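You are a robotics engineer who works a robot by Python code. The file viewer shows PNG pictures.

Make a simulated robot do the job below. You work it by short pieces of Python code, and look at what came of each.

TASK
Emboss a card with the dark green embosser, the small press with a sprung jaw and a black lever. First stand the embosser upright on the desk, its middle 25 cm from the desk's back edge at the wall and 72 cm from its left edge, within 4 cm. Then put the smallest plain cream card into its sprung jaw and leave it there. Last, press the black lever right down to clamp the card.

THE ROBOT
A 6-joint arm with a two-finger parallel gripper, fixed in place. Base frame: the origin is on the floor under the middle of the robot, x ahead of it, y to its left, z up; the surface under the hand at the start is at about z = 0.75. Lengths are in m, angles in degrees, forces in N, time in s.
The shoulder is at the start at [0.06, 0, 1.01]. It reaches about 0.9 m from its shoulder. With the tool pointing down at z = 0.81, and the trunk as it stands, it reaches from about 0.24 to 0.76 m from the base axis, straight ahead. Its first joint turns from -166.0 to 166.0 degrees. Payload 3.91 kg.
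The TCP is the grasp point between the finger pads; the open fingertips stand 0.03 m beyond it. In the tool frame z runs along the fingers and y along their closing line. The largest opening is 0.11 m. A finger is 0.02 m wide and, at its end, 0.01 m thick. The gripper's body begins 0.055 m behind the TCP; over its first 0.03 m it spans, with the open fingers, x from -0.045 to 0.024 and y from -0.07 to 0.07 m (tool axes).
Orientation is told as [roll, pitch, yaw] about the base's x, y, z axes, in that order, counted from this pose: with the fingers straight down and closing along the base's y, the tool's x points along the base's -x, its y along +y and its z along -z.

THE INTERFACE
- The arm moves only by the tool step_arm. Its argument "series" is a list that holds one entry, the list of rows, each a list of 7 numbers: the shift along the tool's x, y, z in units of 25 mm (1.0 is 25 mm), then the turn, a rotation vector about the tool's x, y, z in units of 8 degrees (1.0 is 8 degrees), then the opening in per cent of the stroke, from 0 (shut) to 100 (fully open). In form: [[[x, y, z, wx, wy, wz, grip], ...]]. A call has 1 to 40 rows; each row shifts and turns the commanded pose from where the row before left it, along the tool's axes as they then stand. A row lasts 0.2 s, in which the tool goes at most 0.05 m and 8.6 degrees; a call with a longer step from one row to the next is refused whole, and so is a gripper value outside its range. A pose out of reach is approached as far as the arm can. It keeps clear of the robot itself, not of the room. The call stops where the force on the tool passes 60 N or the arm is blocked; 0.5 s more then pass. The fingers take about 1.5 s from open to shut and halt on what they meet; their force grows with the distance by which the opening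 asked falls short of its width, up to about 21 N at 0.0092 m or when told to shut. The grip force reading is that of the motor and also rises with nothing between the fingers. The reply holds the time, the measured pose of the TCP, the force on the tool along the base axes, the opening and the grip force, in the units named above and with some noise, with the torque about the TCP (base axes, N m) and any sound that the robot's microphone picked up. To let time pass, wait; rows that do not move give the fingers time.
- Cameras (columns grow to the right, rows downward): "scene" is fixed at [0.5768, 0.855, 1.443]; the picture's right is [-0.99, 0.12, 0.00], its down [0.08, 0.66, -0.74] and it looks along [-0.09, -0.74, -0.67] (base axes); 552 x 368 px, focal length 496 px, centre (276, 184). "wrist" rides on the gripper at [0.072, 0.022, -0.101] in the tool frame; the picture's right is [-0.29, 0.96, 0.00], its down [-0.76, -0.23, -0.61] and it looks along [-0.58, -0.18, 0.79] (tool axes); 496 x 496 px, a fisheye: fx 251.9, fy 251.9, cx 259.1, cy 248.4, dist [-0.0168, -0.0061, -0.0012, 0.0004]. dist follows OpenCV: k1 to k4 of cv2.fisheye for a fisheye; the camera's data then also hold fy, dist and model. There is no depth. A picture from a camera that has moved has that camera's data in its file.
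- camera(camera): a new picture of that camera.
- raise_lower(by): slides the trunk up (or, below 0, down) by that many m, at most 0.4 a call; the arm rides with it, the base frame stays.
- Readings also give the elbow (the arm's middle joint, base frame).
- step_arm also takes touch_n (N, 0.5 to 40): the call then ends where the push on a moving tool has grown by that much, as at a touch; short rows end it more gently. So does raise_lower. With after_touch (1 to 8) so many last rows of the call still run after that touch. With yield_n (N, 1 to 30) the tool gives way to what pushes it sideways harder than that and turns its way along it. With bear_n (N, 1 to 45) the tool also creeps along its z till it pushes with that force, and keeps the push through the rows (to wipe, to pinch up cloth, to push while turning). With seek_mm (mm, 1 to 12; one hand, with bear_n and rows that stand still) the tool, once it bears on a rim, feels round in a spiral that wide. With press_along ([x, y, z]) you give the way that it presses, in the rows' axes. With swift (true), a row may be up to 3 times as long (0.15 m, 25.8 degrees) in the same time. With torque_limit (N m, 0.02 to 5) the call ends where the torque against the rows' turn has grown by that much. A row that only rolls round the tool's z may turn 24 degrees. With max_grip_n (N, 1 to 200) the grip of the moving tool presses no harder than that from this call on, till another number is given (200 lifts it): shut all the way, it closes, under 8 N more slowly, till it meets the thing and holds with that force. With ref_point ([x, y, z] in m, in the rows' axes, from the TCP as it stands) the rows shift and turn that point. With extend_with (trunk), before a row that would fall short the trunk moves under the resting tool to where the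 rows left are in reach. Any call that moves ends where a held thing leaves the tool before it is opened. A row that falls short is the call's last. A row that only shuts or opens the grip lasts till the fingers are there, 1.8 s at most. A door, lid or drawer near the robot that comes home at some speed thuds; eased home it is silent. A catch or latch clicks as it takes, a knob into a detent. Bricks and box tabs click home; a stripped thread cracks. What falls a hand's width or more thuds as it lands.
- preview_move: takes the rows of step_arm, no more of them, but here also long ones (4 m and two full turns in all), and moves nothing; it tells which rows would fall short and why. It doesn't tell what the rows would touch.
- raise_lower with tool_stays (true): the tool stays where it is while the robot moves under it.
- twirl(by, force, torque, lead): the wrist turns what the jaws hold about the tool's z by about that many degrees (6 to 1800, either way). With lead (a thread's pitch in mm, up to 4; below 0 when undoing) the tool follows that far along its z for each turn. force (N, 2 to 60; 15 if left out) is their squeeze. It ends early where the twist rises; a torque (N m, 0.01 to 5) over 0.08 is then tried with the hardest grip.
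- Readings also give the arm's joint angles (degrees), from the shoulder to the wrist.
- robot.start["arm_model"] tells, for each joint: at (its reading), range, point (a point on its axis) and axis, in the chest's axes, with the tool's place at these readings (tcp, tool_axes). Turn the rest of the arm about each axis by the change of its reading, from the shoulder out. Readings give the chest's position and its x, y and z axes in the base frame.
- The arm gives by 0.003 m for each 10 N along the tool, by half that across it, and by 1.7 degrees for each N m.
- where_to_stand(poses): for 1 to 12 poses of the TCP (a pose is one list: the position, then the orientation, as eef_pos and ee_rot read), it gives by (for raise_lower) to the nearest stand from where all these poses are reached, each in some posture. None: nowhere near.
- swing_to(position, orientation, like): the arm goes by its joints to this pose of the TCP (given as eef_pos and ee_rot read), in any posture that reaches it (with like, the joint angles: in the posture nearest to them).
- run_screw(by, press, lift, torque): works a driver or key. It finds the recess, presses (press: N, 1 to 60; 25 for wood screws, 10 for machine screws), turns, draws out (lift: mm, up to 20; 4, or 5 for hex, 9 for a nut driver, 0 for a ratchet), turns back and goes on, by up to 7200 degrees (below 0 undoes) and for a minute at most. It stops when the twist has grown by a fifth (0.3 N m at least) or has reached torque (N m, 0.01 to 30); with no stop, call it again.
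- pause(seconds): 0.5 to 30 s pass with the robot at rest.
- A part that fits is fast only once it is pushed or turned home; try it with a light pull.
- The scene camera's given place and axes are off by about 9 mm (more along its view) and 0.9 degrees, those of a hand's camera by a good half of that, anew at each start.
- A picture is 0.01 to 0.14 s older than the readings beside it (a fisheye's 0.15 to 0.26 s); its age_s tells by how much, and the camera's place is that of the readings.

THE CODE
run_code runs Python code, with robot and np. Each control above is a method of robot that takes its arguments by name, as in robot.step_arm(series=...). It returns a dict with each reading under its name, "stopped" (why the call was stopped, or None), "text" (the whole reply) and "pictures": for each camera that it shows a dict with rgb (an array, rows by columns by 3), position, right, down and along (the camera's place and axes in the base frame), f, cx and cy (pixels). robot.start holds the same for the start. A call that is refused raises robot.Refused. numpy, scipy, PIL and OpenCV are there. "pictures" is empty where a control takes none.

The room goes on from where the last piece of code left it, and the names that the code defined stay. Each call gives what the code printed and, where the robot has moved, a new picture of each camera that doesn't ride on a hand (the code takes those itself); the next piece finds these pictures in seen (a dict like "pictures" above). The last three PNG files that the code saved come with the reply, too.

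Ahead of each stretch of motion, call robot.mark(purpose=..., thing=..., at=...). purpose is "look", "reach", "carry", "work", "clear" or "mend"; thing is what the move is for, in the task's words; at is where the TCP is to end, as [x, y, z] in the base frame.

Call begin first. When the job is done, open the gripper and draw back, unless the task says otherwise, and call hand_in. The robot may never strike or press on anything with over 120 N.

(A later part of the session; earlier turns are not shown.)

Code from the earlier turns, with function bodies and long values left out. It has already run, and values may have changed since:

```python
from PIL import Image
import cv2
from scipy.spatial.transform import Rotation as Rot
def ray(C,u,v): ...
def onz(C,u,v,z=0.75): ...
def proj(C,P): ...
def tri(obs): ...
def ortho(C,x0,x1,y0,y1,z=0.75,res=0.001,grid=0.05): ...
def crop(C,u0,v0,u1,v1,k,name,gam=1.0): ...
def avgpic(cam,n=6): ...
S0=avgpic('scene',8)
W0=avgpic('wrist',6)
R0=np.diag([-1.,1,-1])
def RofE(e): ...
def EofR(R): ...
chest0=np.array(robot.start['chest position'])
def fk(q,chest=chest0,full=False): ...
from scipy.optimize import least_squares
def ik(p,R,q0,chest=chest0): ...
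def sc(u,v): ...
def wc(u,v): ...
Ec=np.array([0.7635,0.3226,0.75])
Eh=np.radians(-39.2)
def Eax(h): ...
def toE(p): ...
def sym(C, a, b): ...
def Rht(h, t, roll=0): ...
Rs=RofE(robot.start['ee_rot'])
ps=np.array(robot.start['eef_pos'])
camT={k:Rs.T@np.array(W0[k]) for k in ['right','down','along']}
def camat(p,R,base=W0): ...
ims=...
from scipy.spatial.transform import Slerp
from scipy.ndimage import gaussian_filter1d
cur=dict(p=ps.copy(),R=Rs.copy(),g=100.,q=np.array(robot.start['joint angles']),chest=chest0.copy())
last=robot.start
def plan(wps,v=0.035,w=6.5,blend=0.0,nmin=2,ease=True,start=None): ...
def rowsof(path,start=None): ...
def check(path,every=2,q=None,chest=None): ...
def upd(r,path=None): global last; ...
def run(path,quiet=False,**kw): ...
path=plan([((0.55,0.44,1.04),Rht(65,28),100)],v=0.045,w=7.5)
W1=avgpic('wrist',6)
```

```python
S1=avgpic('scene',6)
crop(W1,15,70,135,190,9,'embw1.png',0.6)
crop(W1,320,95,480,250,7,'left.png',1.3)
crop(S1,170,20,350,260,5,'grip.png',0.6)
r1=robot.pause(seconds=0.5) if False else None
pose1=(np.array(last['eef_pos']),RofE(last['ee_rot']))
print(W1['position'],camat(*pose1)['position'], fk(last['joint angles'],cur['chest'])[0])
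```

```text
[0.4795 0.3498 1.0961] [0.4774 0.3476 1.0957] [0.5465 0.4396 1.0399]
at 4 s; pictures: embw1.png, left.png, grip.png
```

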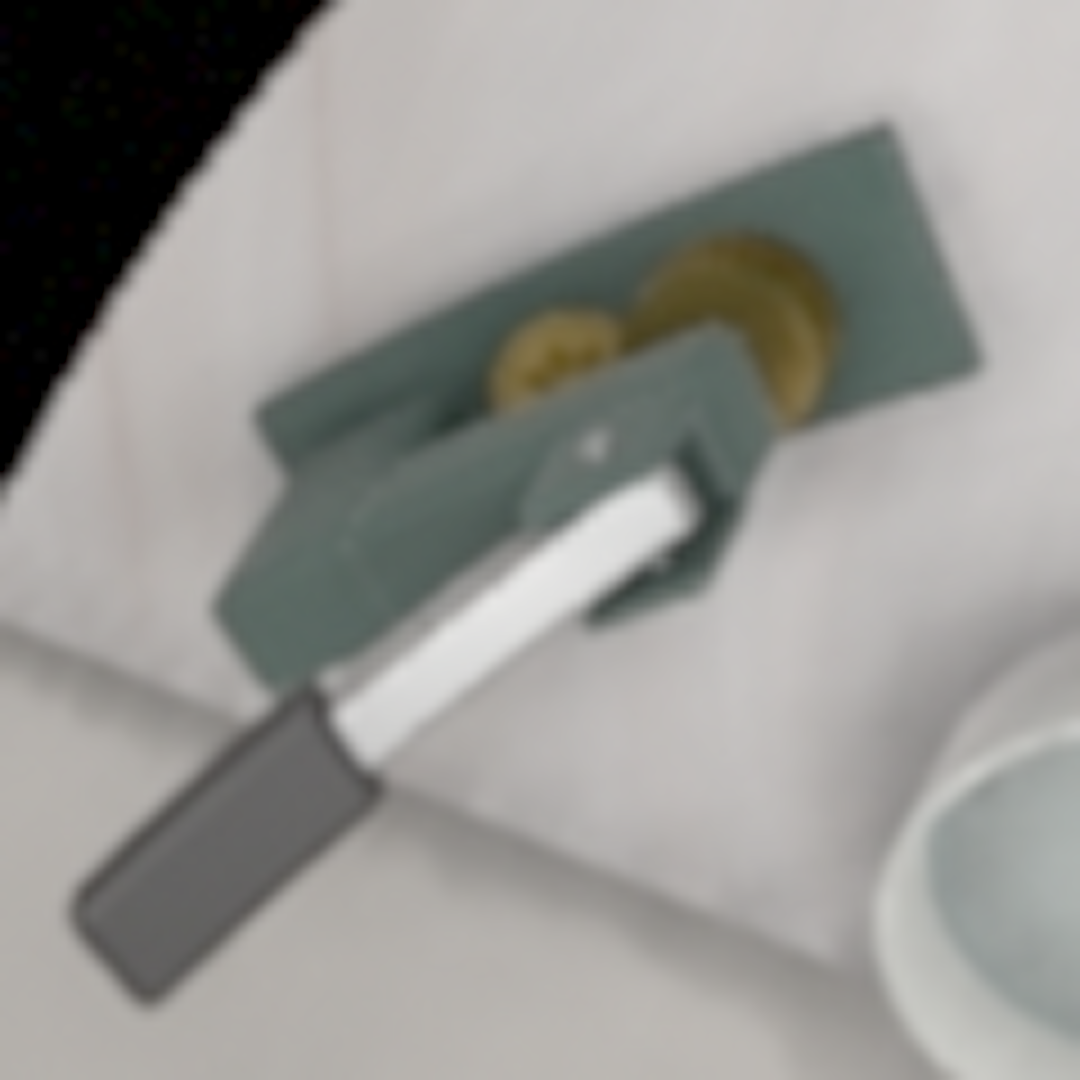

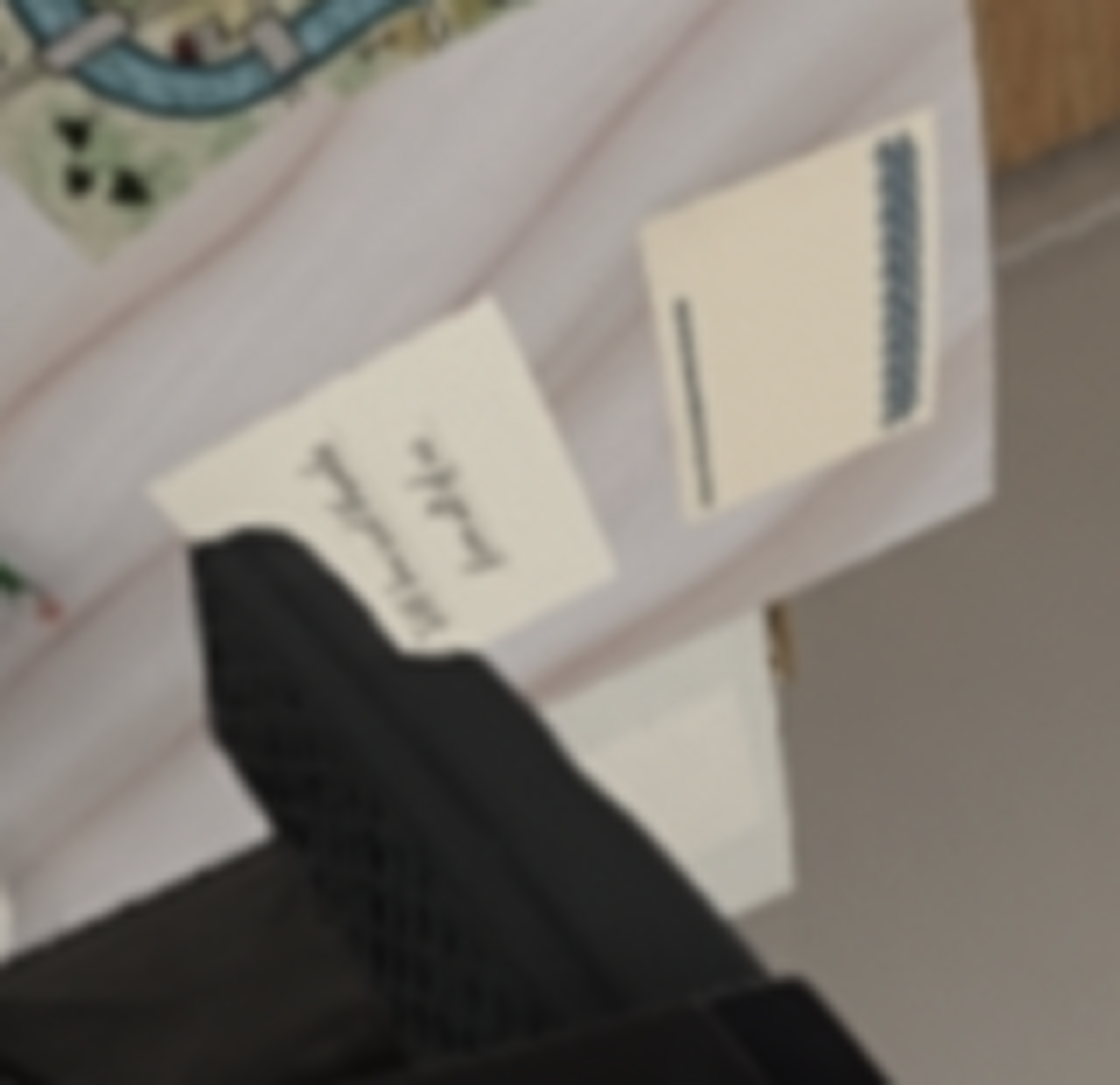

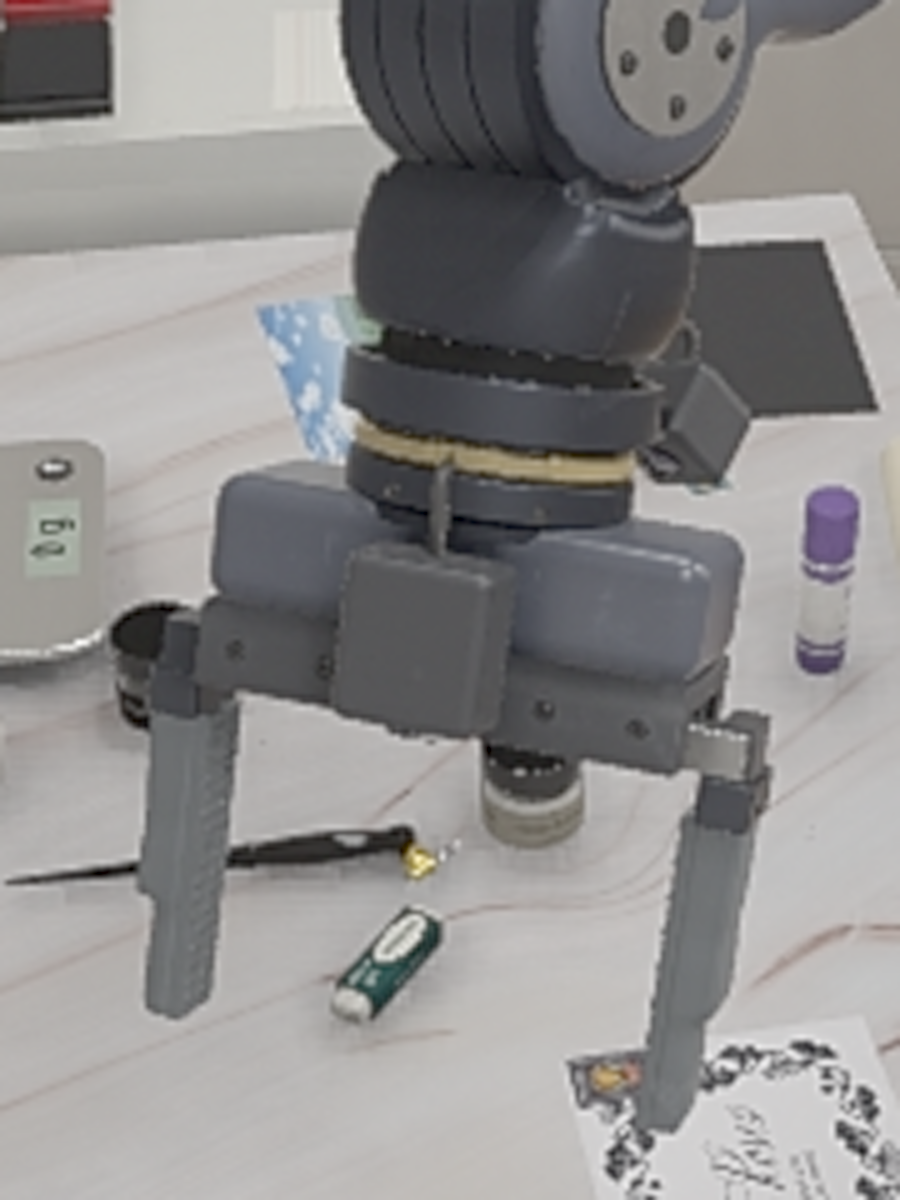

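```python
def corr(C,x):
    M=np.stack([C['right'],C['down'],C['along']],1); U,_,Vt=np.linalg.svd(M); M=U@Vt
    M2=M@Rot.from_rotvec(x[3:6]).as_matrix(); D=dict(C)
    D['position']=np.array(C['position'])+M@x[:3]; D['right'],D['down'],D['along']=M2.T
    return D
cal=dict(s=np.zeros(6),w=np.zeros(6),z=0.75)
def K(C): return corr(C,cal['w'] if C.get('model')=='fisheye' else cal['s'])
def wmask(open_=True):
    m=np.zeros((496,496),np.uint8); cv2.circle(m,(259,248),268,255,-1)
    cv2.fillPoly(m,[np.array([(0,496),(0,345),(90,345),(108,298),(140,248),(168,212),(192,238),(175,290),(378,247),(344,200),(344,166),(395,186),(450,235),(496,260),(496,496)])],0)
    m[:3]=0;m[:,:3]=0;m[:,-3:]=0
    return m
def feat(C,box,z,mask=None):
    im=ortho(K(C),*box,z=z,grid=0).astype(np.float32)
    D=dict(K(C)); mm=mask if mask is not None else (wmask() if C.get('model')=='fisheye' else np.full(C['rgb'].shape[:2],255,np.uint8))
    D['rgb']=mm; m=ortho(D,*box,z=z,grid=0)>250
    g=im.mean(2); g=cv2.GaussianBlur(g,(0,0),1.5)-cv2.GaussianBlur(g,(0,0),8)
    return g,m
def match(A,B,pts,half=28,sr=16,z=None,mA=None,mB=None,thr=0.7):
    z=cal['z'] if z is None else z; out=[]
    for x,y in pts:
        e=(half+sr+20)*0.001; box=(x-e,x+e,y-e,y+e)
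        ga,ma=feat(A,box,z,mA); gb,mb=feat(B,box,z,mB); c=half+sr+20
        if not ma[c-half:c+half+1,c-half:c+half+1].all() or not mb[c-half-4:c+half+5,c-half-4:c+half+5].all(): continue
        r=cv2.matchTemplate(gb[c-half-sr:c+half+sr+1,c-half-sr:c+half+sr+1],ga[c-half:c+half+1,c-half:c+half+1],cv2.TM_CCOEFF_NORMED)
        i,j=np.unravel_index(r.argmax(),r.shape)
        if r[i,j]<thr or min(i,j)<1 or max(i,j)>2*sr-1: continue
        H=np.array([[r[i+1,j]+r[i-1,j]-2*r[i,j],(r[i+1,j+1]+r[i-1,j-1]-r[i+1,j-1]-r[i-1,j+1])/4],[0,r[i,j+1]+r[i,j-1]-2*r[i,j]]]);H[1,0]=H[0,1]
        if np.linalg.eigvalsh(-H)[0]<0.008: continue
        d=-np.linalg.solve(H,[(r[i+1,j]-r[i-1,j])/2,(r[i,j+1]-r[i,j-1])/2])
        di,dj=i+d[0]-sr,j+d[1]-sr
        out.append((A,proj(K(A),[x,y,z]),B,proj(K(B),[x-di*.001,y-dj*.001,z]),(x,y,round(di,1),round(dj,1),round(float(r[i,j]),2))))
    return out
flat=[(0.46,0.25),(0.39,0.25),(0.42,0.30),(0.46,0.35),(0.40,0.34),(0.36,0.18),(0.50,-0.04),(0.45,-0.06),(0.50,-0.12),(0.44,-0.11),(0.365,-0.15),(0.54,-0.22),(0.47,-0.22),(0.49,-0.33),(0.53,-0.31),(0.39,-0.2),(0.38,-0.37),(0.27,-0.21),(0.27,-0.37),(0.55,0.34),(0.45,0.16),(0.4,0.08)]
M=match(S0,W0,flat)+match(S0,W1,[(x,y) for x in np.arange(0.44,0.7,0.04) for y in np.arange(0.28,0.48,0.04)],thr=0.75)
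for m in M: print(m[4])
def w1c(u,v): return (15+(u+.5)/9-.5,70+(v+.5)/9-.5)
T3=[[(S0,*sc(752,1022)),(W0,*wc(487,287)),(W1,*w1c(983,368))],
    [(S0,*sc(957,815)),(W0,*wc(397,205)),(W1,*w1c(885,135))],
    [(S0,*sc(650,672)),(W1,*w1c(703,520))],[(S0,*sc(703,627)),(W1,*w1c(665,468))],
    [(S0,*sc(388,425)),(W1,*w1c(368,772))],[(S0,*sc(441,380)),(W1,*w1c(330,715))],
    [(S0,*sc(127,228)),(W1,*w1c(148,1015))],[(S0,*sc(245,137)),(W1,*w1c(65,915))]]
def bundle(extra=None):
    def f(x):
        cal.update(s=x[:6],w=x[6:12],z=x[12]); r=[x[:3]/0.007,x[3:6]/0.011,x[6:9]/0.003,x[9:12]/0.006,[(x[12]-zprior[0])/zprior[1]]]
        for A,a,B,b,_ in M: r.append((onz(K(A),*a,x[12])-onz(K(B),*b,x[12]))[:2]/0.0007)
        for ob in T3:
            o=[(K(C),u,v) for C,u,v in ob]; p,_=tri(o)
            for C,u,v in o: r.append((proj(C,p)-[u,v])/0.7)
        if extra: r+=extra()
        return np.concatenate(r)
    s=least_squares(f,np.r_[cal['s'],cal['w'],cal['z']],loss='soft_l1',x_scale=0.01); res=f(s.x)
    print(cal,'rms',res.std(),'sd',np.sqrt(np.diag(np.linalg.inv(s.jac.T@s.jac))))
zprior=(0.75,0.005)
bundle()
for ob in T3:
    p,e=tri([(K(C),u,v) for C,u,v in ob]); print(p,toE(p),np.round(e,4))
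def lc(u,v): return (320+(u+.5)/7-.5,95+(v+.5)/7-.5)
for a in [(993,495),(770,603),(270,833),(0,968)]: print('left edge',onz(K(W1),*lc(*a),cal['z']))
for n,(u,v) in dict(BR=(319/3,229/3),FR=(1021/3,177/3),Bl=(110/3,1100/3),Fl=(1448/3,1100/3),c1=(1062/3,631/3),c2=(1177/3,624/3),c3=(1231/3,773/3),c4=(1105/3,782/3)).items():
    print(n,onz(K(S0),u-.5,v-.5,cal['z']))
```

```text
(0.46, 0.25, np.float64(1.1), np.float64(4.1), 0.95)
(0.39, 0.25, np.float64(-0.7), np.float64(2.5), 0.94)
(0.42, 0.3, np.float64(-1.0), np.float64(5.0), 0.89)
(0.46, 0.35, np.float64(0.0), np.float64(6.5), 0.92)
(0.36, 0.18, np.float64(-0.9), np.float64(0.7), 0.97)
(0.5, -0.04, np.float64(6.9), np.float64(-1.4), 0.96)
(0.45, -0.06, np.float64(5.1), np.float64(-4.1), 0.93)
(0.5, -0.12, np.float64(7.7), np.float64(-4.8), 0.95)
(0.44, -0.11, np.float64(5.7), np.float64(-5.9), 0.9)
(0.365, -0.15, np.float64(4.5), np.float64(-9.3), 0.93)
(0.47, -0.22, np.float64(8.4), np.float64(-7.2), 0.95)
(0.49, -0.33, np.float64(10.2), np.float64(-11.0), 0.94)
(0.53, -0.31, np.float64(11.4), np.float64(-9.3), 0.94)
(0.39, -0.2, np.float64(6.0), np.float64(-10.7), 0.98)
(0.27, -0.21, np.float64(1.8), np.float64(-13.9), 0.98)
(0.45, 0.16, np.float64(3.8), np.float64(2.9), 0.87)
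(0.4, 0.08, np.float64(2.2), np.float64(-0.7), 0.97)
(np.float64(0.52), np.float64(0.43999999999999995), np.float64(1.6), np.float64(2.8), 0.96)
(np.float64(0.6399999999999999), np.float64(0.32), np.float64(3.0), np.float64(1.9), 0.89)
(np.float64(0.6399999999999999), np.float64(0.36), np.float64(5.1), np.float64(4.4), 0.95)
(np.float64(0.6799999999999999), np.float64(0.32), np.float64(4.8), np.float64(3.8), 0.96)
(np.float64(0.6799999999999999), np.float64(0.36), np.float64(4.4), np.float64(4.0), 0.96)
{'s': array([ 0.002 , -0.0039,  0.0094, -0.0063,  0.0029,  0.0171]), 'w': array([-0.0006, -0.0004, -0.003 , -0.0009, -0.0001, -0.0024]), 'z': np.float64(0.7457581883608131)} rms 0.6945864025383749 sd [0.0036 0.0034 0.0058 0.0019 0.0034 0.003  0.0022 0.0026 0.0026 0.0039
 0.0034 0.0028 0.0045]
[0.7227 0.3791 0.7486] [-0.0673  0.018  -0.0014] [0.001  0.0002 0.001 ]
[0.689  0.339  0.7486] [-0.0681 -0.0344 -0.0014] [0.0009 0.0009 0.0006]
[0.7308 0.346  0.8079] [-0.0401 -0.0025  0.0579] [0.0014 0.0014]
[0.7231 0.3364 0.8079] [-0.04   -0.0148  0.0579] [0.0002 0.0002]
[0.7724 0.3113 0.8426] [ 0.014  -0.0031  0.0926] [0.0005 0.0005]
[0.7646 0.3013 0.8417] [ 0.0143 -0.0158  0.0917] [0.0006 0.0006]
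[0.8118 0.287  0.8726] [0.0599 0.003  0.1226] [0.0001 0.0001]
[0.7945 0.2677 0.8726] [ 0.0587 -0.0229  0.1226] [0.0002 0.0002]
left edge [0.2323 1.0186 0.7458]
left edge [0.3511 1.0181 0.7458]
left edge [0.5938 1.0118 0.7458]
left edge [0.7336 1.0196 0.7458]
BR [ 0.8799 -0.4181  0.7458]
FR [ 0.2227 -0.4135  0.7458]
Bl [0.8852 0.4358 0.7458]
Fl [0.2309 0.5297 0.7458]
c1 [0.3369 0.1866 0.7458]
c2 [0.2608 0.1914 0.7458]
c3 [0.2675 0.3167 0.7458]
c4 [0.3433 0.3125 0.7458]
at 4 s; pictures: none, as the robot has not moved
```

```python
Ec=np.array([0.7612,0.3126,0.746]); Eh=np.radians(-40)
def fromE(a): return Ec+Eax(Eh).T@np.array(a)
for h in [-34,-30,-26,-22]:
  for t in [40,45,50,55]:
    q,e=ik(fromE([-0.012,0,0.044]),Rht(h,t),[-30,75,0,30,-50,60,60],cur['chest'])
    print(h,t,np.round(q),round(e,1))
print(tri([(K(S0),575/3,1052/3),(K(W1),553/2.5,318/2.5)]))
```

```text
-34 40 [-34.  94.   0.   2. -39.  70.  77.] 4.1
-34 45 [-35.  95.   0.   2. -45.  70.  80.] 1.7
-34 50 [-36.  96.   0.   2. -50.  69.  83.] 0.0
-34 55 [-37.  96.   0.   5. -56.  68.  88.] 0.0
-30 40 [-34.  93.   0.   5. -39.  67.  74.] 0.0
-30 45 [-35.  91.   0.  10. -45.  64.  80.] 0.0
-30 50 [-36.  91.   0.  13. -52.  62.  85.] 0.0
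-30 55 [-36.  91.   0.  15. -59.  62.  91.] 0.0
-26 40 [-33.  89.   0.  13. -39.  61.  74.] 0.0
-26 45 [-34.  88.   0.  17. -46.  58.  80.] 0.0
-26 50 [-35.  88.   0.  20. -53.  57.  86.] 0.0
-26 55 [-36.  88.   0.  22. -61.  56.  92.] 0.0
-22 40 [-33.  86.   0.  19. -39.  56.  72.] 0.0
-22 45 [-34.  86.   0.  23. -47.  53.  79.] 0.0
-22 50 [-35.  85.   0.  25. -55.  52.  86.] 0.0
-22 55 [-35.  86.   0.  27. -63.  51.  93.] 0.0
(array([0.6342, 0.4918, 0.8176]), [0.013490528935217953, 0.013490528935217965])
at 4 s; pictures: none, as the robot has not moved
```

```python
Rg=Rht(-29,48); pg=fromE([-0.012,0,0.044]); ppre=pg-0.09*Rg[:,2]
path=plan([(ppre,Rg,62)],v=0.04,w=7.5)
check(path)
robot.mark(purpose='reach',thing='the dark green embosser',at=pg.tolist())
r=run(path)
W2=avgpic('wrist',6); S2=avgpic('scene',4)
Image.fromarray(W2['rgb']).resize((1240,1240),Image.LANCZOS).save('w2.png')
crop(S2,50,150,270,368,5,'s2.png',0.7)
```

```text
0 [0.5536 0.4378 1.0352] [-38.  46.   0.  52.  13.  57. -29.] 0.0
2 [0.5725 0.4263 1.0103] [-38.  46.   0.  56.   6.  48. -15.] 0.0
4 [0.5944 0.413  0.9813] [-39.  48.   0.  59.  -7.  40.   6.] 0.0
6 [0.6163 0.3997 0.9524] [-40.  51.   0.  60. -24.  37.  32.] 0.0
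8 [0.6382 0.3864 0.9234] [-40.  56.   0.  57. -39.  40.  56.] 0.0
10 [0.6601 0.3731 0.8944] [-41.  63.   0.  50. -48.  47.  74.] 0.0
12 [0.682  0.3597 0.8654] [-41.  71.   0.  40. -51.  57.  87.] 0.0
14 [0.6935 0.3527 0.8502] [-40.  77.   0.  32. -52.  63.  91.] 0.0
time: 7.8
eef_pos: [0.6924, 0.3537, 0.8521]
ee_rot: [0.1, -48.2, -29.1]
contact_force: [-0.2, 0.0, -1.0]
wrist_torque: [0.02, -0.02, 0.0]
gripper_width: 0.0684
grip_force: 0.1
joint angles: [-40.6, 76.3, 0.0, 32.3, -51.8, 62.6, 91.2]
elbow: [0.3255, 0.2237, 1.1275]
joints allow a turn about the tool's z of: [80.0, -260.0]
trunk travel left (down, up): [-0.45, 0.14]
chest position: [0.0012, 0.0021, 1.0095]
chest axes: [[1.0, 0.0, -0.0011], [0.0, 1.0, -0.0015], [0.0011, 0.0015, 1.0]]
aim [0.6935 0.3527 0.8502] [ -0. -48. -29.]
at 8 s; pictures: scene, w2.png, s2.png
```

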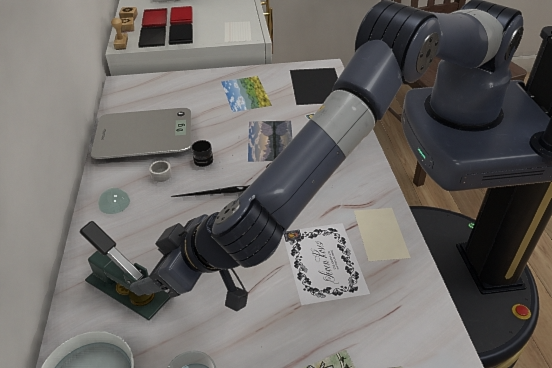

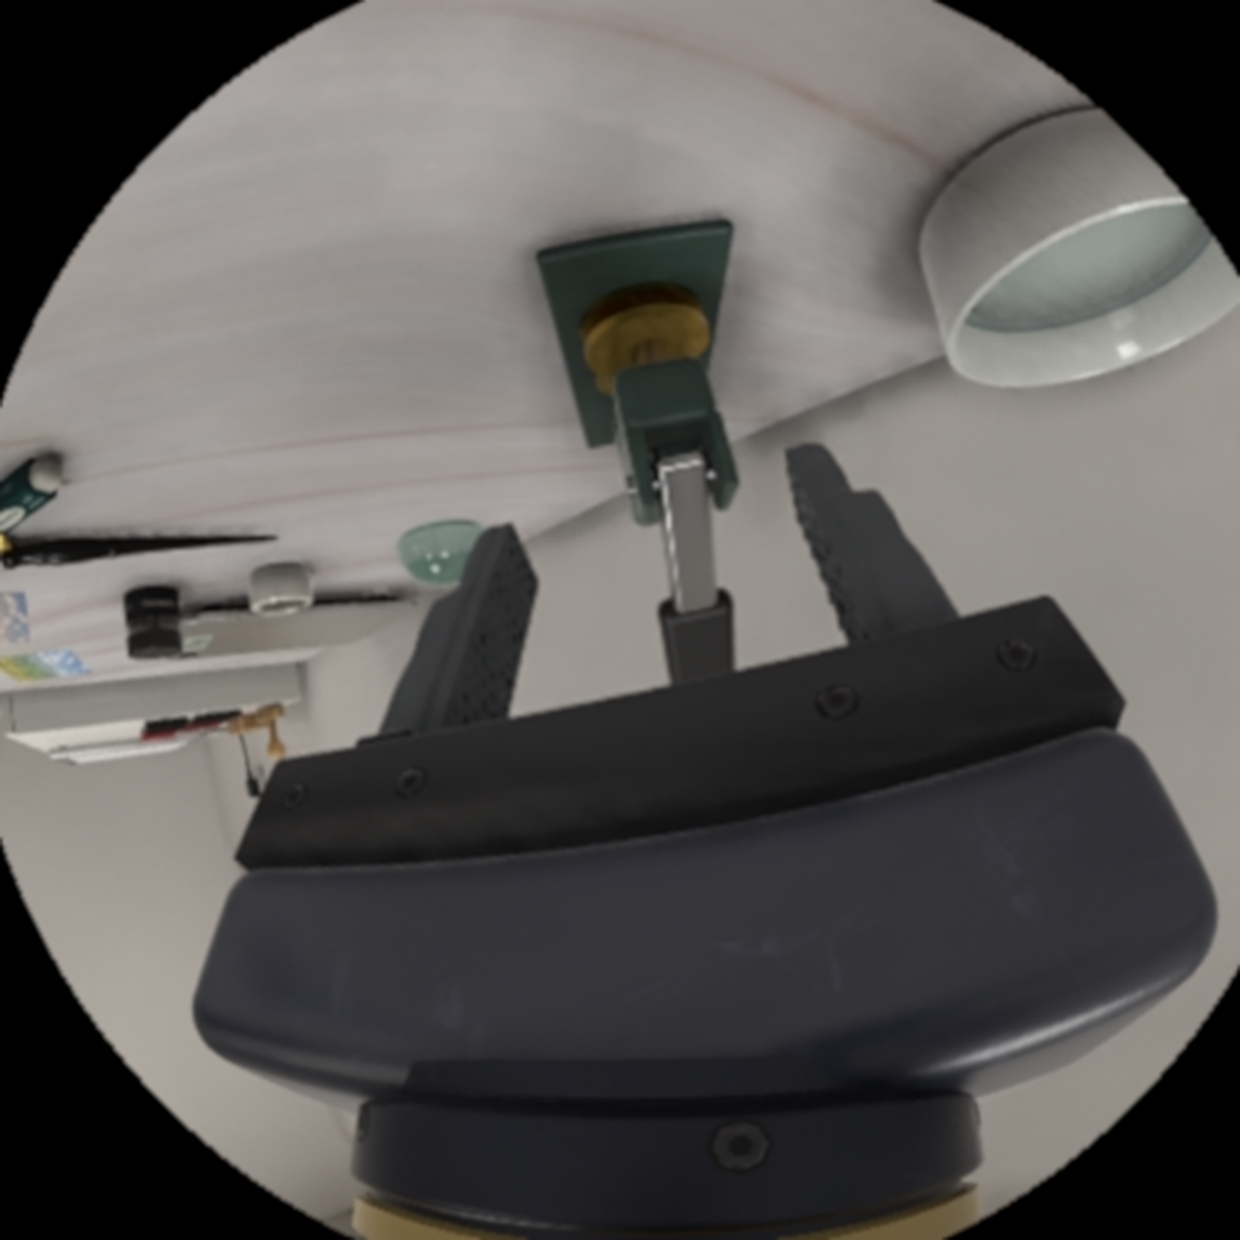

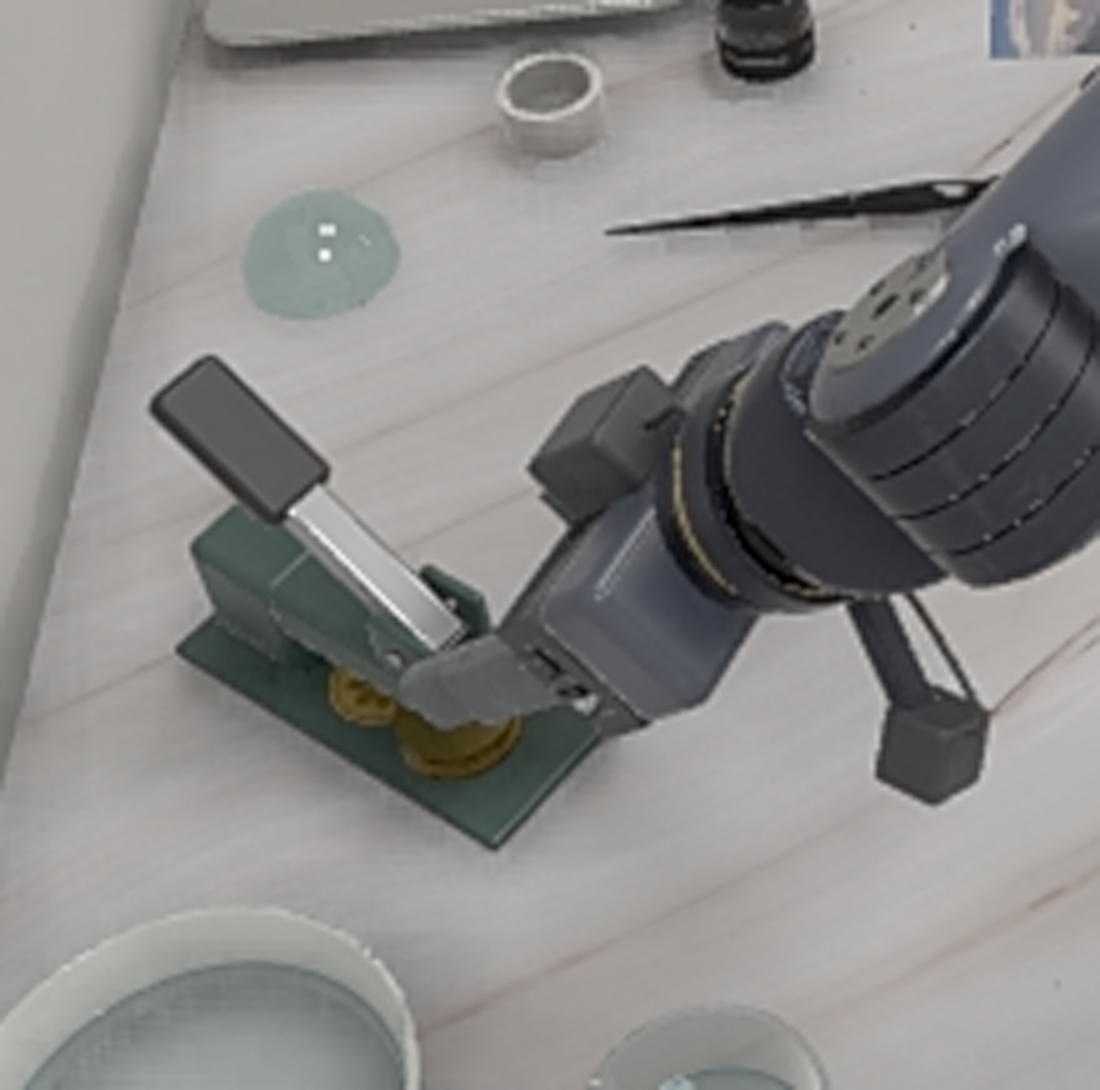

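```python
crop(W2,200,80,310,220,9,'embw2.png',0.5)
crop(W2,240,170,310,280,9,'embw2b.png',0.6)
for ob in T3:
    p,e=tri([(K(C),u,v) for C,u,v in ob]); print((proj(K(W2),p)-[200,80]+.5)*9-.5)
```

```text
[758.6667  68.2545]
[ 79.3385 188.7272]
[669.7531 911.9062]
[512.3946 945.8331]
[ 724.5332 1443.7026]
[ 594.5887 1462.5057]
[ 807.1446 1732.4403]
[ 590.083  1781.5594]
at 8 s; pictures: embw2.png, embw2b.png
```

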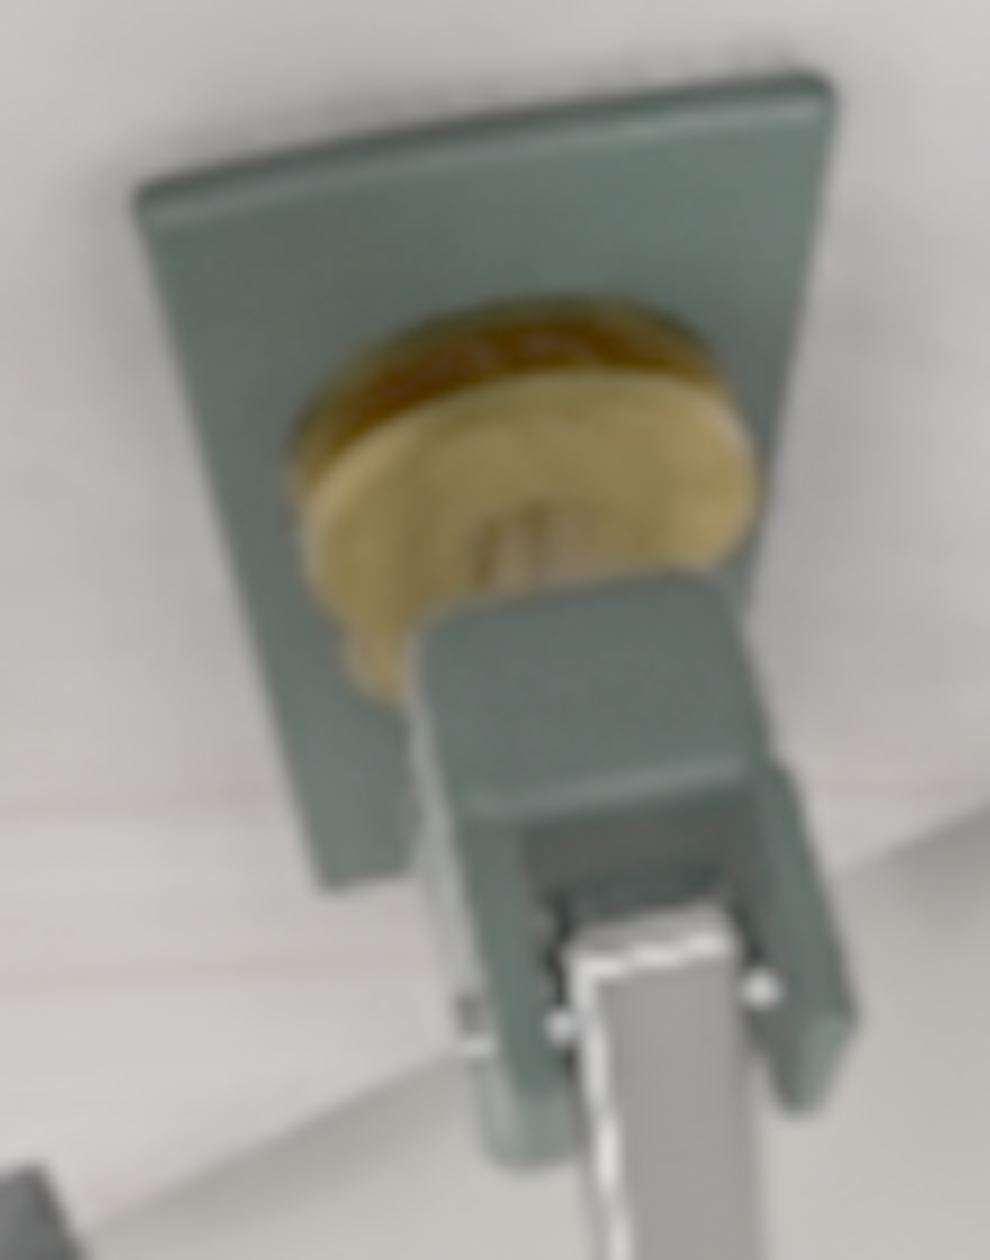

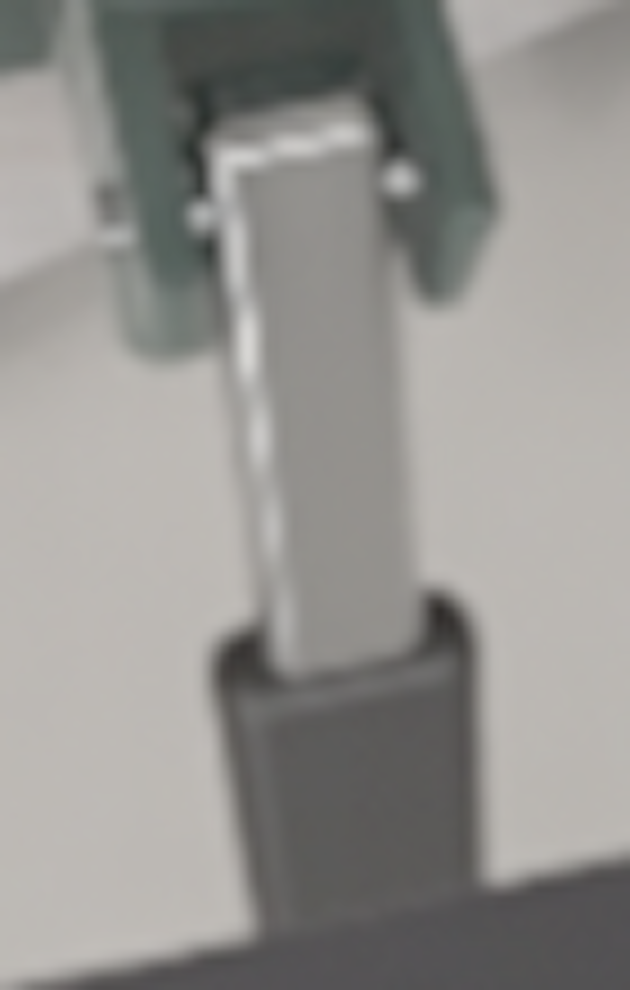

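```python
def w2c(u,v): return (200+(u+.5)/9-.5,80+(v+.5)/9-.5)
T3[0].append((W2,*w2c(838,95))); T3[1].append((W2,*w2c(137,222)))
T3[2].append((W2,*w2c(738,935))); T3[3].append((W2,*w2c(578,968)))
T3[4].append((W2,*w2c(785,1460))); T3[5].append((W2,*w2c(638,1488)))
T3.append([(W1,*w1c(252,415)),(W2,*w2c(322,895))])
T3.append([(W1,*w1c(594,446)),(W2,*w2c(465,1030)),(W0,*wc(466,458))])
bundle()
for ob in T3:
    p,e=tri([(K(C),u,v) for C,u,v in ob]); print(p,toE(p),np.round(e,4))
def overlay(C,box,k,curves,name,gam=0.6):
    u0,v0,u1,v1=box
    im=C['rgb'][v0:v1,u0:u1].astype(np.float32)/255
    im=(np.clip(cv2.resize(im,None,fx=k,fy=k,interpolation=cv2.INTER_CUBIC),0,1)**gam*255).astype(np.uint8).copy()
    cols=[(255,0,0),(0,255,0),(0,128,255),(255,0,255),(255,255,0),(0,255,255)]
    for i,c in enumerate(curves):
        c=np.array(c); c=np.concatenate([np.linspace(c[j],c[j+1],8) for j in range(len(c)-1)])
        uv=(proj(K(C),c)-[u0,v0]+.5)*k-.5
        cv2.polylines(im,[np.round(uv*16).astype(np.int32)],False,cols[i%6],1,cv2.LINE_AA,4)
    if name: Image.fromarray(im).save(name)
    return im
```

```text
{'s': array([-0.0003, -0.0094,  0.0047, -0.0072,  0.0026,  0.0166]), 'w': array([-0.0043,  0.004 , -0.0056, -0.0038,  0.003 , -0.0015]), 'z': np.float64(0.7498494730495484)} rms 0.826759345330043 sd [0.0027 0.0023 0.002  0.0015 0.0032 0.0028 0.0013 0.0023 0.0009 0.0033
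 0.0032 0.0027 0.0027]
[0.726  0.3784 0.7531] [-0.0693  0.0278  0.0071] [0.0013 0.0002 0.0008 0.0012]
[0.6916 0.3373 0.7536] [-0.0692 -0.0259  0.0076] [0.0008 0.0011 0.0009 0.0009]
[0.7338 0.3447 0.813 ] [-0.0416  0.007   0.067 ] [0.0013 0.0015 0.0005]
[0.7261 0.3349 0.813 ] [-0.0413 -0.0055  0.067 ] [0.0002 0.0004 0.0002]
[0.7751 0.3106 0.8487] [0.0119 0.0074 0.1027] [0.0007 0.0012 0.0011]
[0.7667 0.3001 0.8481] [ 0.0123 -0.0061  0.1021] [0.0013 0.0005 0.0011]
[0.8152 0.2852 0.8771] [0.059  0.0137 0.1311] [0.0001 0.0001]
[0.7979 0.2659 0.8772] [ 0.0581 -0.0122  0.1312] [0.0001 0.0001]
[0.8027 0.2434 0.7554] [ 0.0763 -0.0263  0.0094] [0.0002 0.0002]
[0.7264 0.3221 0.8134] [-0.0328 -0.0151  0.0674] [0.0005 0.0003 0.0007]
at 8 s; pictures: none, as the robot has not moved
```

```python
camT['position']=np.array([0.072,0.022,-0.101])
Mt=np.stack([camT['right'],camT['down'],camT['along']],1)
# nominal camera axes: looks at a point on the tool axis
a_=np.array([-0.5814,-0.177,0.7942]); a_/=np.linalg.norm(a_); r_=np.array([-0.2912,0.9567,0]); r_-=a_*(a_@r_); r_/=np.linalg.norm(r_); d_=np.cross(a_,r_)
camT.update(right=r_,down=d_,along=a_); Mt=np.stack([r_,d_,a_],1)
def toolof(C):
    Mm=np.stack([C['right'],C['down'],C['along']],1); U,_,Vt=np.linalg.svd(Mm); R=U@Vt@Mt.T
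    return np.array(C['position'])-R@camT['position'],R
def fingers(p,R,op):
    cs=[]
    for s in (1,-1):
        y=s*op/2
        cs.append([p+R@np.array(a) for a in [(0.01,y,-0.04),(0.01,y,0.03),(-0.01,y,0.03),(-0.01,y,-0.04)]])
        cs.append([p+R@np.array(a) for a in [(0.01,y,0.03),(0.01,y+s*0.01,0.03),(-0.01,y+s*0.01,0.03),(-0.01,y,0.03)]])
    return cs
print(toolof(W2)[0],toolof(W1)[0],toolof(W0)[0])
a=overlay(W1,(130,150,420,310),5,fingers(*toolof(W1),0.1103),None,0.5); b=overlay(W2,(130,150,420,310),5,fingers(*toolof(W2),0.0684),None,0.5)
Image.fromarray(np.vstack([a,b])).save('f.png')
overlay(S1,(180,140,340,260),8,fingers(*toolof(W1),0.1103),'fs.png');
```

```text
[0.6917 0.3534 0.8532] [0.5467 0.4408 1.0406] [ 0.4669 -0.0462  1.049 ]
at 8 s; pictures: f.png, fs.png
```

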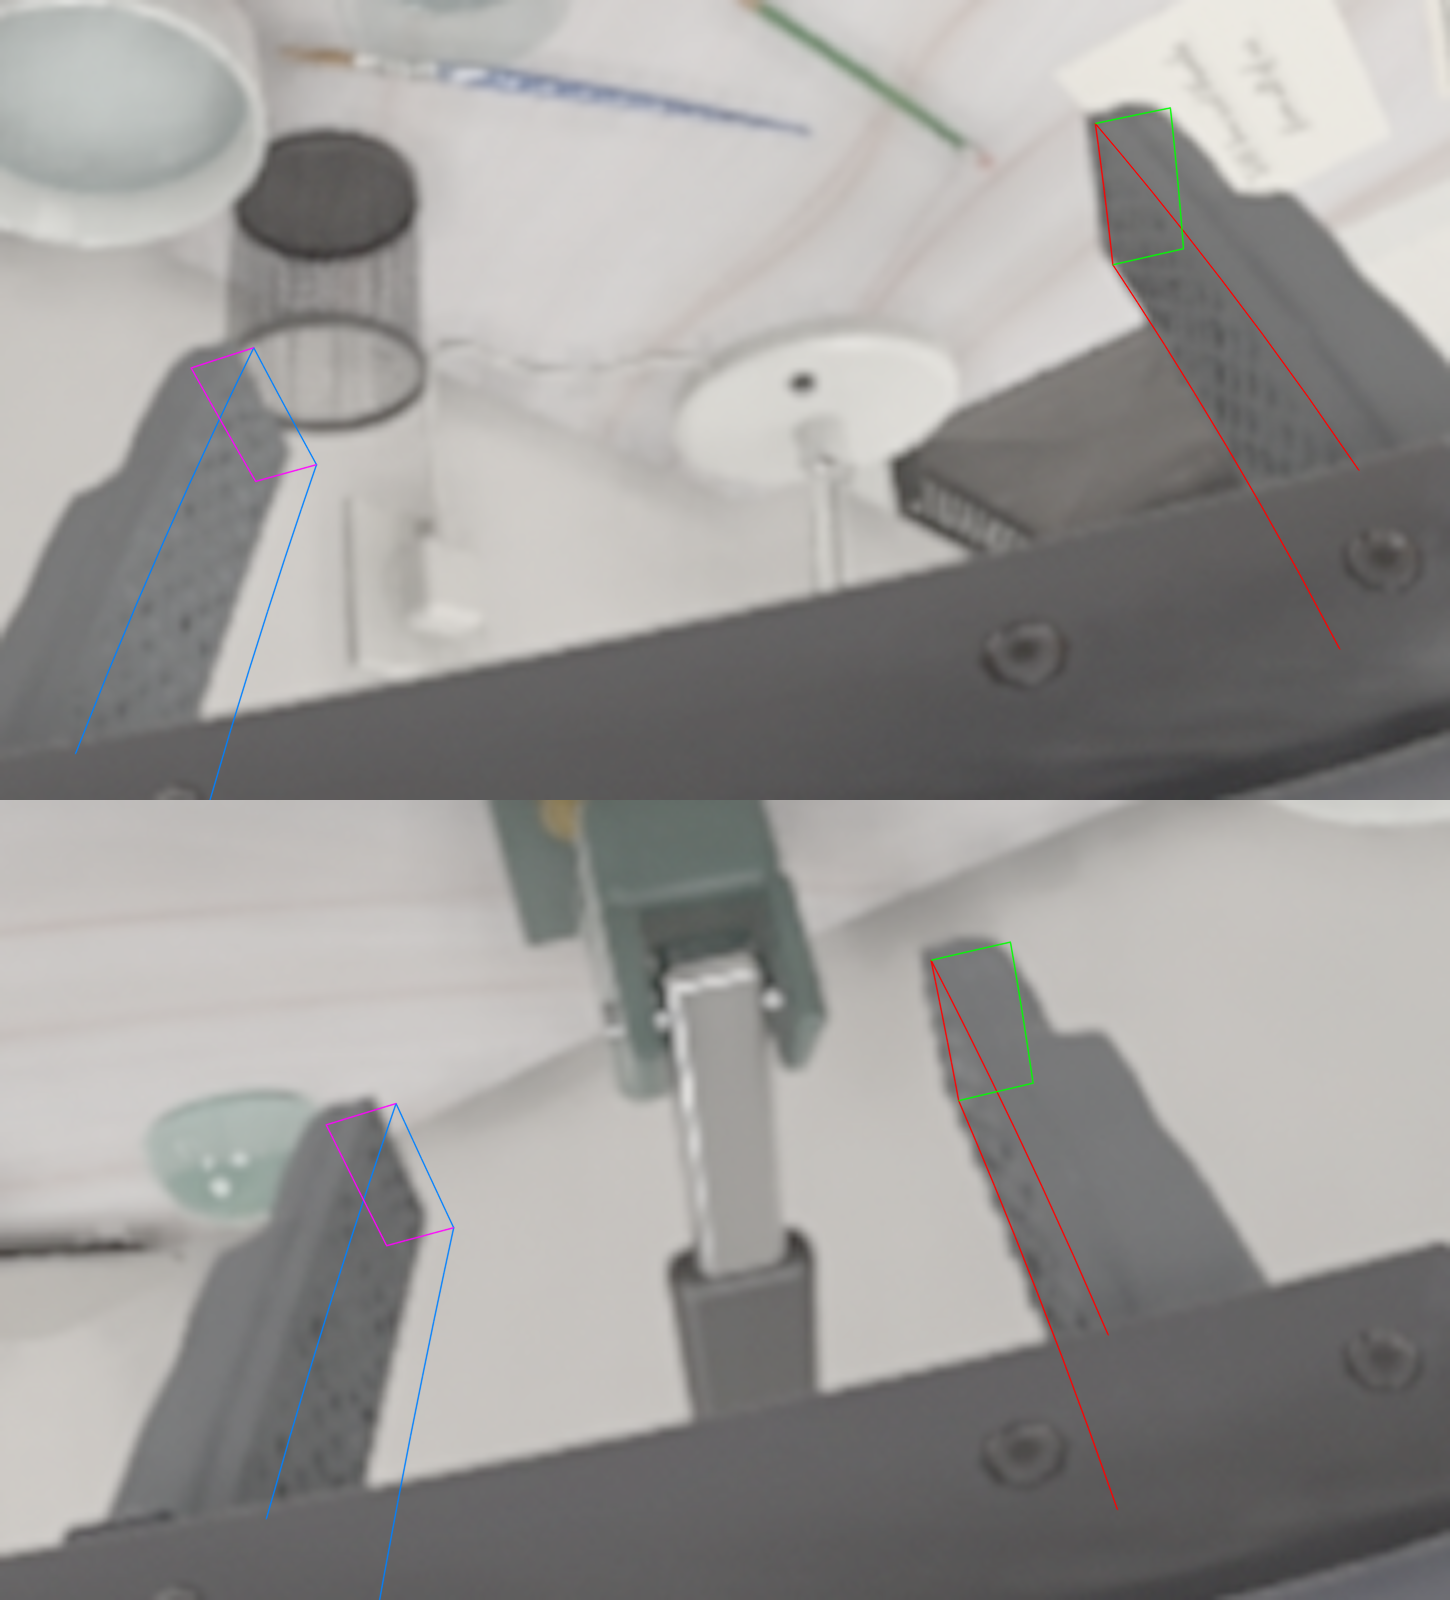

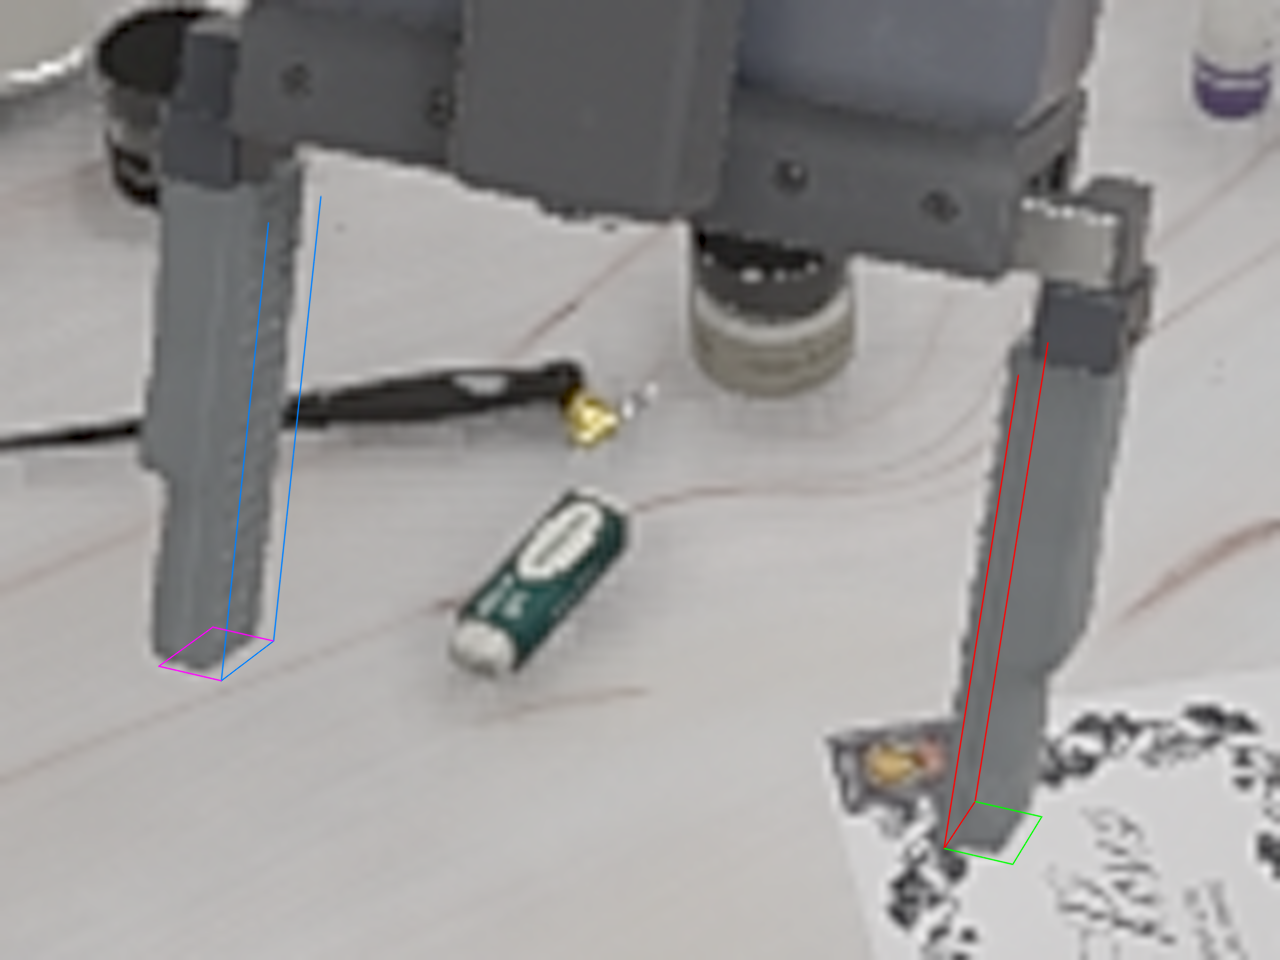

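```python
def fc(u,v): return (130+(u+.5)/5-.5,150+(v+.5)/5-.5)
def fsc(u,v): return (180+(u+.5)/8-.5,140+(v+.5)/8-.5)
FO=[(W1,W1,(0.0095,0.05515,0.03),fc(1086,115)),(W1,W1,(-0.0095,0.05515,0.03),fc(1103,250)),(W1,W1,(-0.0095,-0.05515,0.03),fc(291,450)),
    (W2,W2,(0.0095,0.0342,0.03),fc(921,150)),(W2,W2,(0.0095,-0.0342,0.03),fc(374,294)),(W2,W2,(-0.0095,-0.0342,0.03),fc(428,415)),
    (S1,W1,(-0.0095,0.05515,0.03),fsc(944,845)),(S1,W1,(-0.0095,-0.05515,0.03),fsc(208,673)),(S1,W1,(0.0095,-0.05515,0.03),fsc(257,637))]
def extra():
    r=[]
    for C,Wc,a,uv in FO:
        p,R=toolof(Wc); r.append((proj(K(C),p+R@np.array(a))-uv)/0.8)
    return r
bundle(extra); print(np.round(extra(),1).tolist())
for ob in T3:
    p,e=tri([(K(C),u,v) for C,u,v in ob]); print(p,toE(p),np.round(e,4))
```

```text
{'s': array([ 0.0023, -0.0089,  0.0055, -0.0066, -0.0006,  0.0139]), 'w': array([-0.003 ,  0.0054, -0.0054, -0.0032,  0.0072, -0.0037]), 'z': np.float64(0.7519225590011748)} rms 0.9188238327804011 sd [0.0016 0.0011 0.0016 0.0011 0.0017 0.0019 0.0005 0.0004 0.0005 0.0021
 0.0022 0.0011 0.0008]
[[-1.2, 0.2], [-1.2, 0.2], [2.3, 0.2], [-1.1, 0.6], [2.1, 0.2], [2.3, -0.4], [-1.1, 0.3], [1.2, 0.6], [1.4, 0.4]]
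[0.7248 0.3805 0.756 ] [-0.0716  0.0286  0.01  ] [0.0008 0.0005 0.001  0.0009]
[0.6908 0.3395 0.7564] [-0.0712 -0.0246  0.0104] [0.0012 0.0012 0.001  0.001 ]
[0.7325 0.3473 0.8156] [-0.0443  0.0082  0.0696] [0.0011 0.0015 0.0005]
[0.7249 0.3376 0.8156] [-0.0439 -0.0042  0.0696] [0.0002 0.0004 0.0004]
[0.7739 0.3135 0.8508] [0.0092 0.0089 0.1048] [0.0007 0.0011 0.001 ]
[0.7657 0.303  0.8502] [ 0.0096 -0.0045  0.1042] [0.0013 0.0006 0.0009]
[0.8138 0.2885 0.8793] [0.0558 0.0153 0.1333] [0. 0.]
[0.7967 0.2691 0.8793] [ 0.0551 -0.0105  0.1333] [0.0001 0.0001]
[0.8016 0.2468 0.7585] [ 0.0733 -0.0244  0.0125] [0.0004 0.0004]
[0.7258 0.3245 0.8157] [-0.0348 -0.0136  0.0697] [0.0003 0.0005 0.0008]
at 8 s; pictures: none, as the robot has not moved
```

```python
Ec=np.array([0.7633,0.3139,0.7515]); Eh=np.radians(-39.8)
def circ(u,r,z): return [fromE([u+r*np.cos(a),r*np.sin(a),z]) for a in np.linspace(0,2*np.pi,41)]
def rect(u0,u1,w,z): return [fromE(a) for a in [(u0,w,z),(u1,w,z),(u1,-w,z),(u0,-w,z),(u0,w,z)]]
def fitc(obs):
    def f(x): return [np.hypot(*(toE(onz(K(C),u,v,Ec[2]+x[2]))[:2]-[x[0],x[3]]))*1000-x[1]*1000 for C,u,v in obs]
    s=least_squares(f,[-0.03,0.018,0.018,0],x_scale=0.01); print(s.x,np.round(s.fun,1)); return s.x
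top=[(W2,*w2c(*a)) for a in [(300,520),(350,445),(450,392),(560,368),(680,375),(740,425),(758,490),(320,590)]]+[(W1,*w1c(*a)) for a in [(700,268),(770,280),(815,325),(830,370)]]+[(S0,*sc(*a)) for a in [(600,850),(660,875),(730,855),(780,805),(795,760)]]
bot=[(W2,*w2c(*a)) for a in [(290,455),(350,378),(450,322),(560,297),(660,313),(715,360)]]+[(W1,*w1c(*a)) for a in [(670,258),(740,230),(805,255),(840,320)]]+[(S0,*sc(*a)) for a in [(600,885),(670,912),(740,890),(790,845)]]
xt=fitc(top); xb=fitc(bot)
cs=[rect(-0.0722,0.0722,0.0266,0.0045),rect(-0.0722,0.0722,0.0266,0),circ(*xt[:3]),circ(*xb[:3]),rect(-0.046,0.068,0.0125,0.052),rect(-0.046,0.068,0.0125,0.032)]
a=overlay(W2,(200,80,310,220),9,cs,'o2.png',0.5); overlay(W1,(15,70,135,190),9,cs,'o1.png'); overlay(S0,(65,205,185,330),9,cs,'o0.png');
```

```text
[-0.0332  0.0203  0.0159  0.0002] [ 0.4  1.2  1.3  1.2  1.4  0.1  1.7  0.9 -1.5 -1.4 -0.7  1.1 -2.  -1.2
 -1.4 -1.2  0.1]
[-0.0338  0.0205  0.0083  0.0003] [-0.4 -1.  -0.4  0.3 -0.2 -0.9 -0.1  1.1  0.6 -0.3  0.2  0.8  0.1  0. ]
at 8 s; pictures: o2.png, o1.png, o0.png
```

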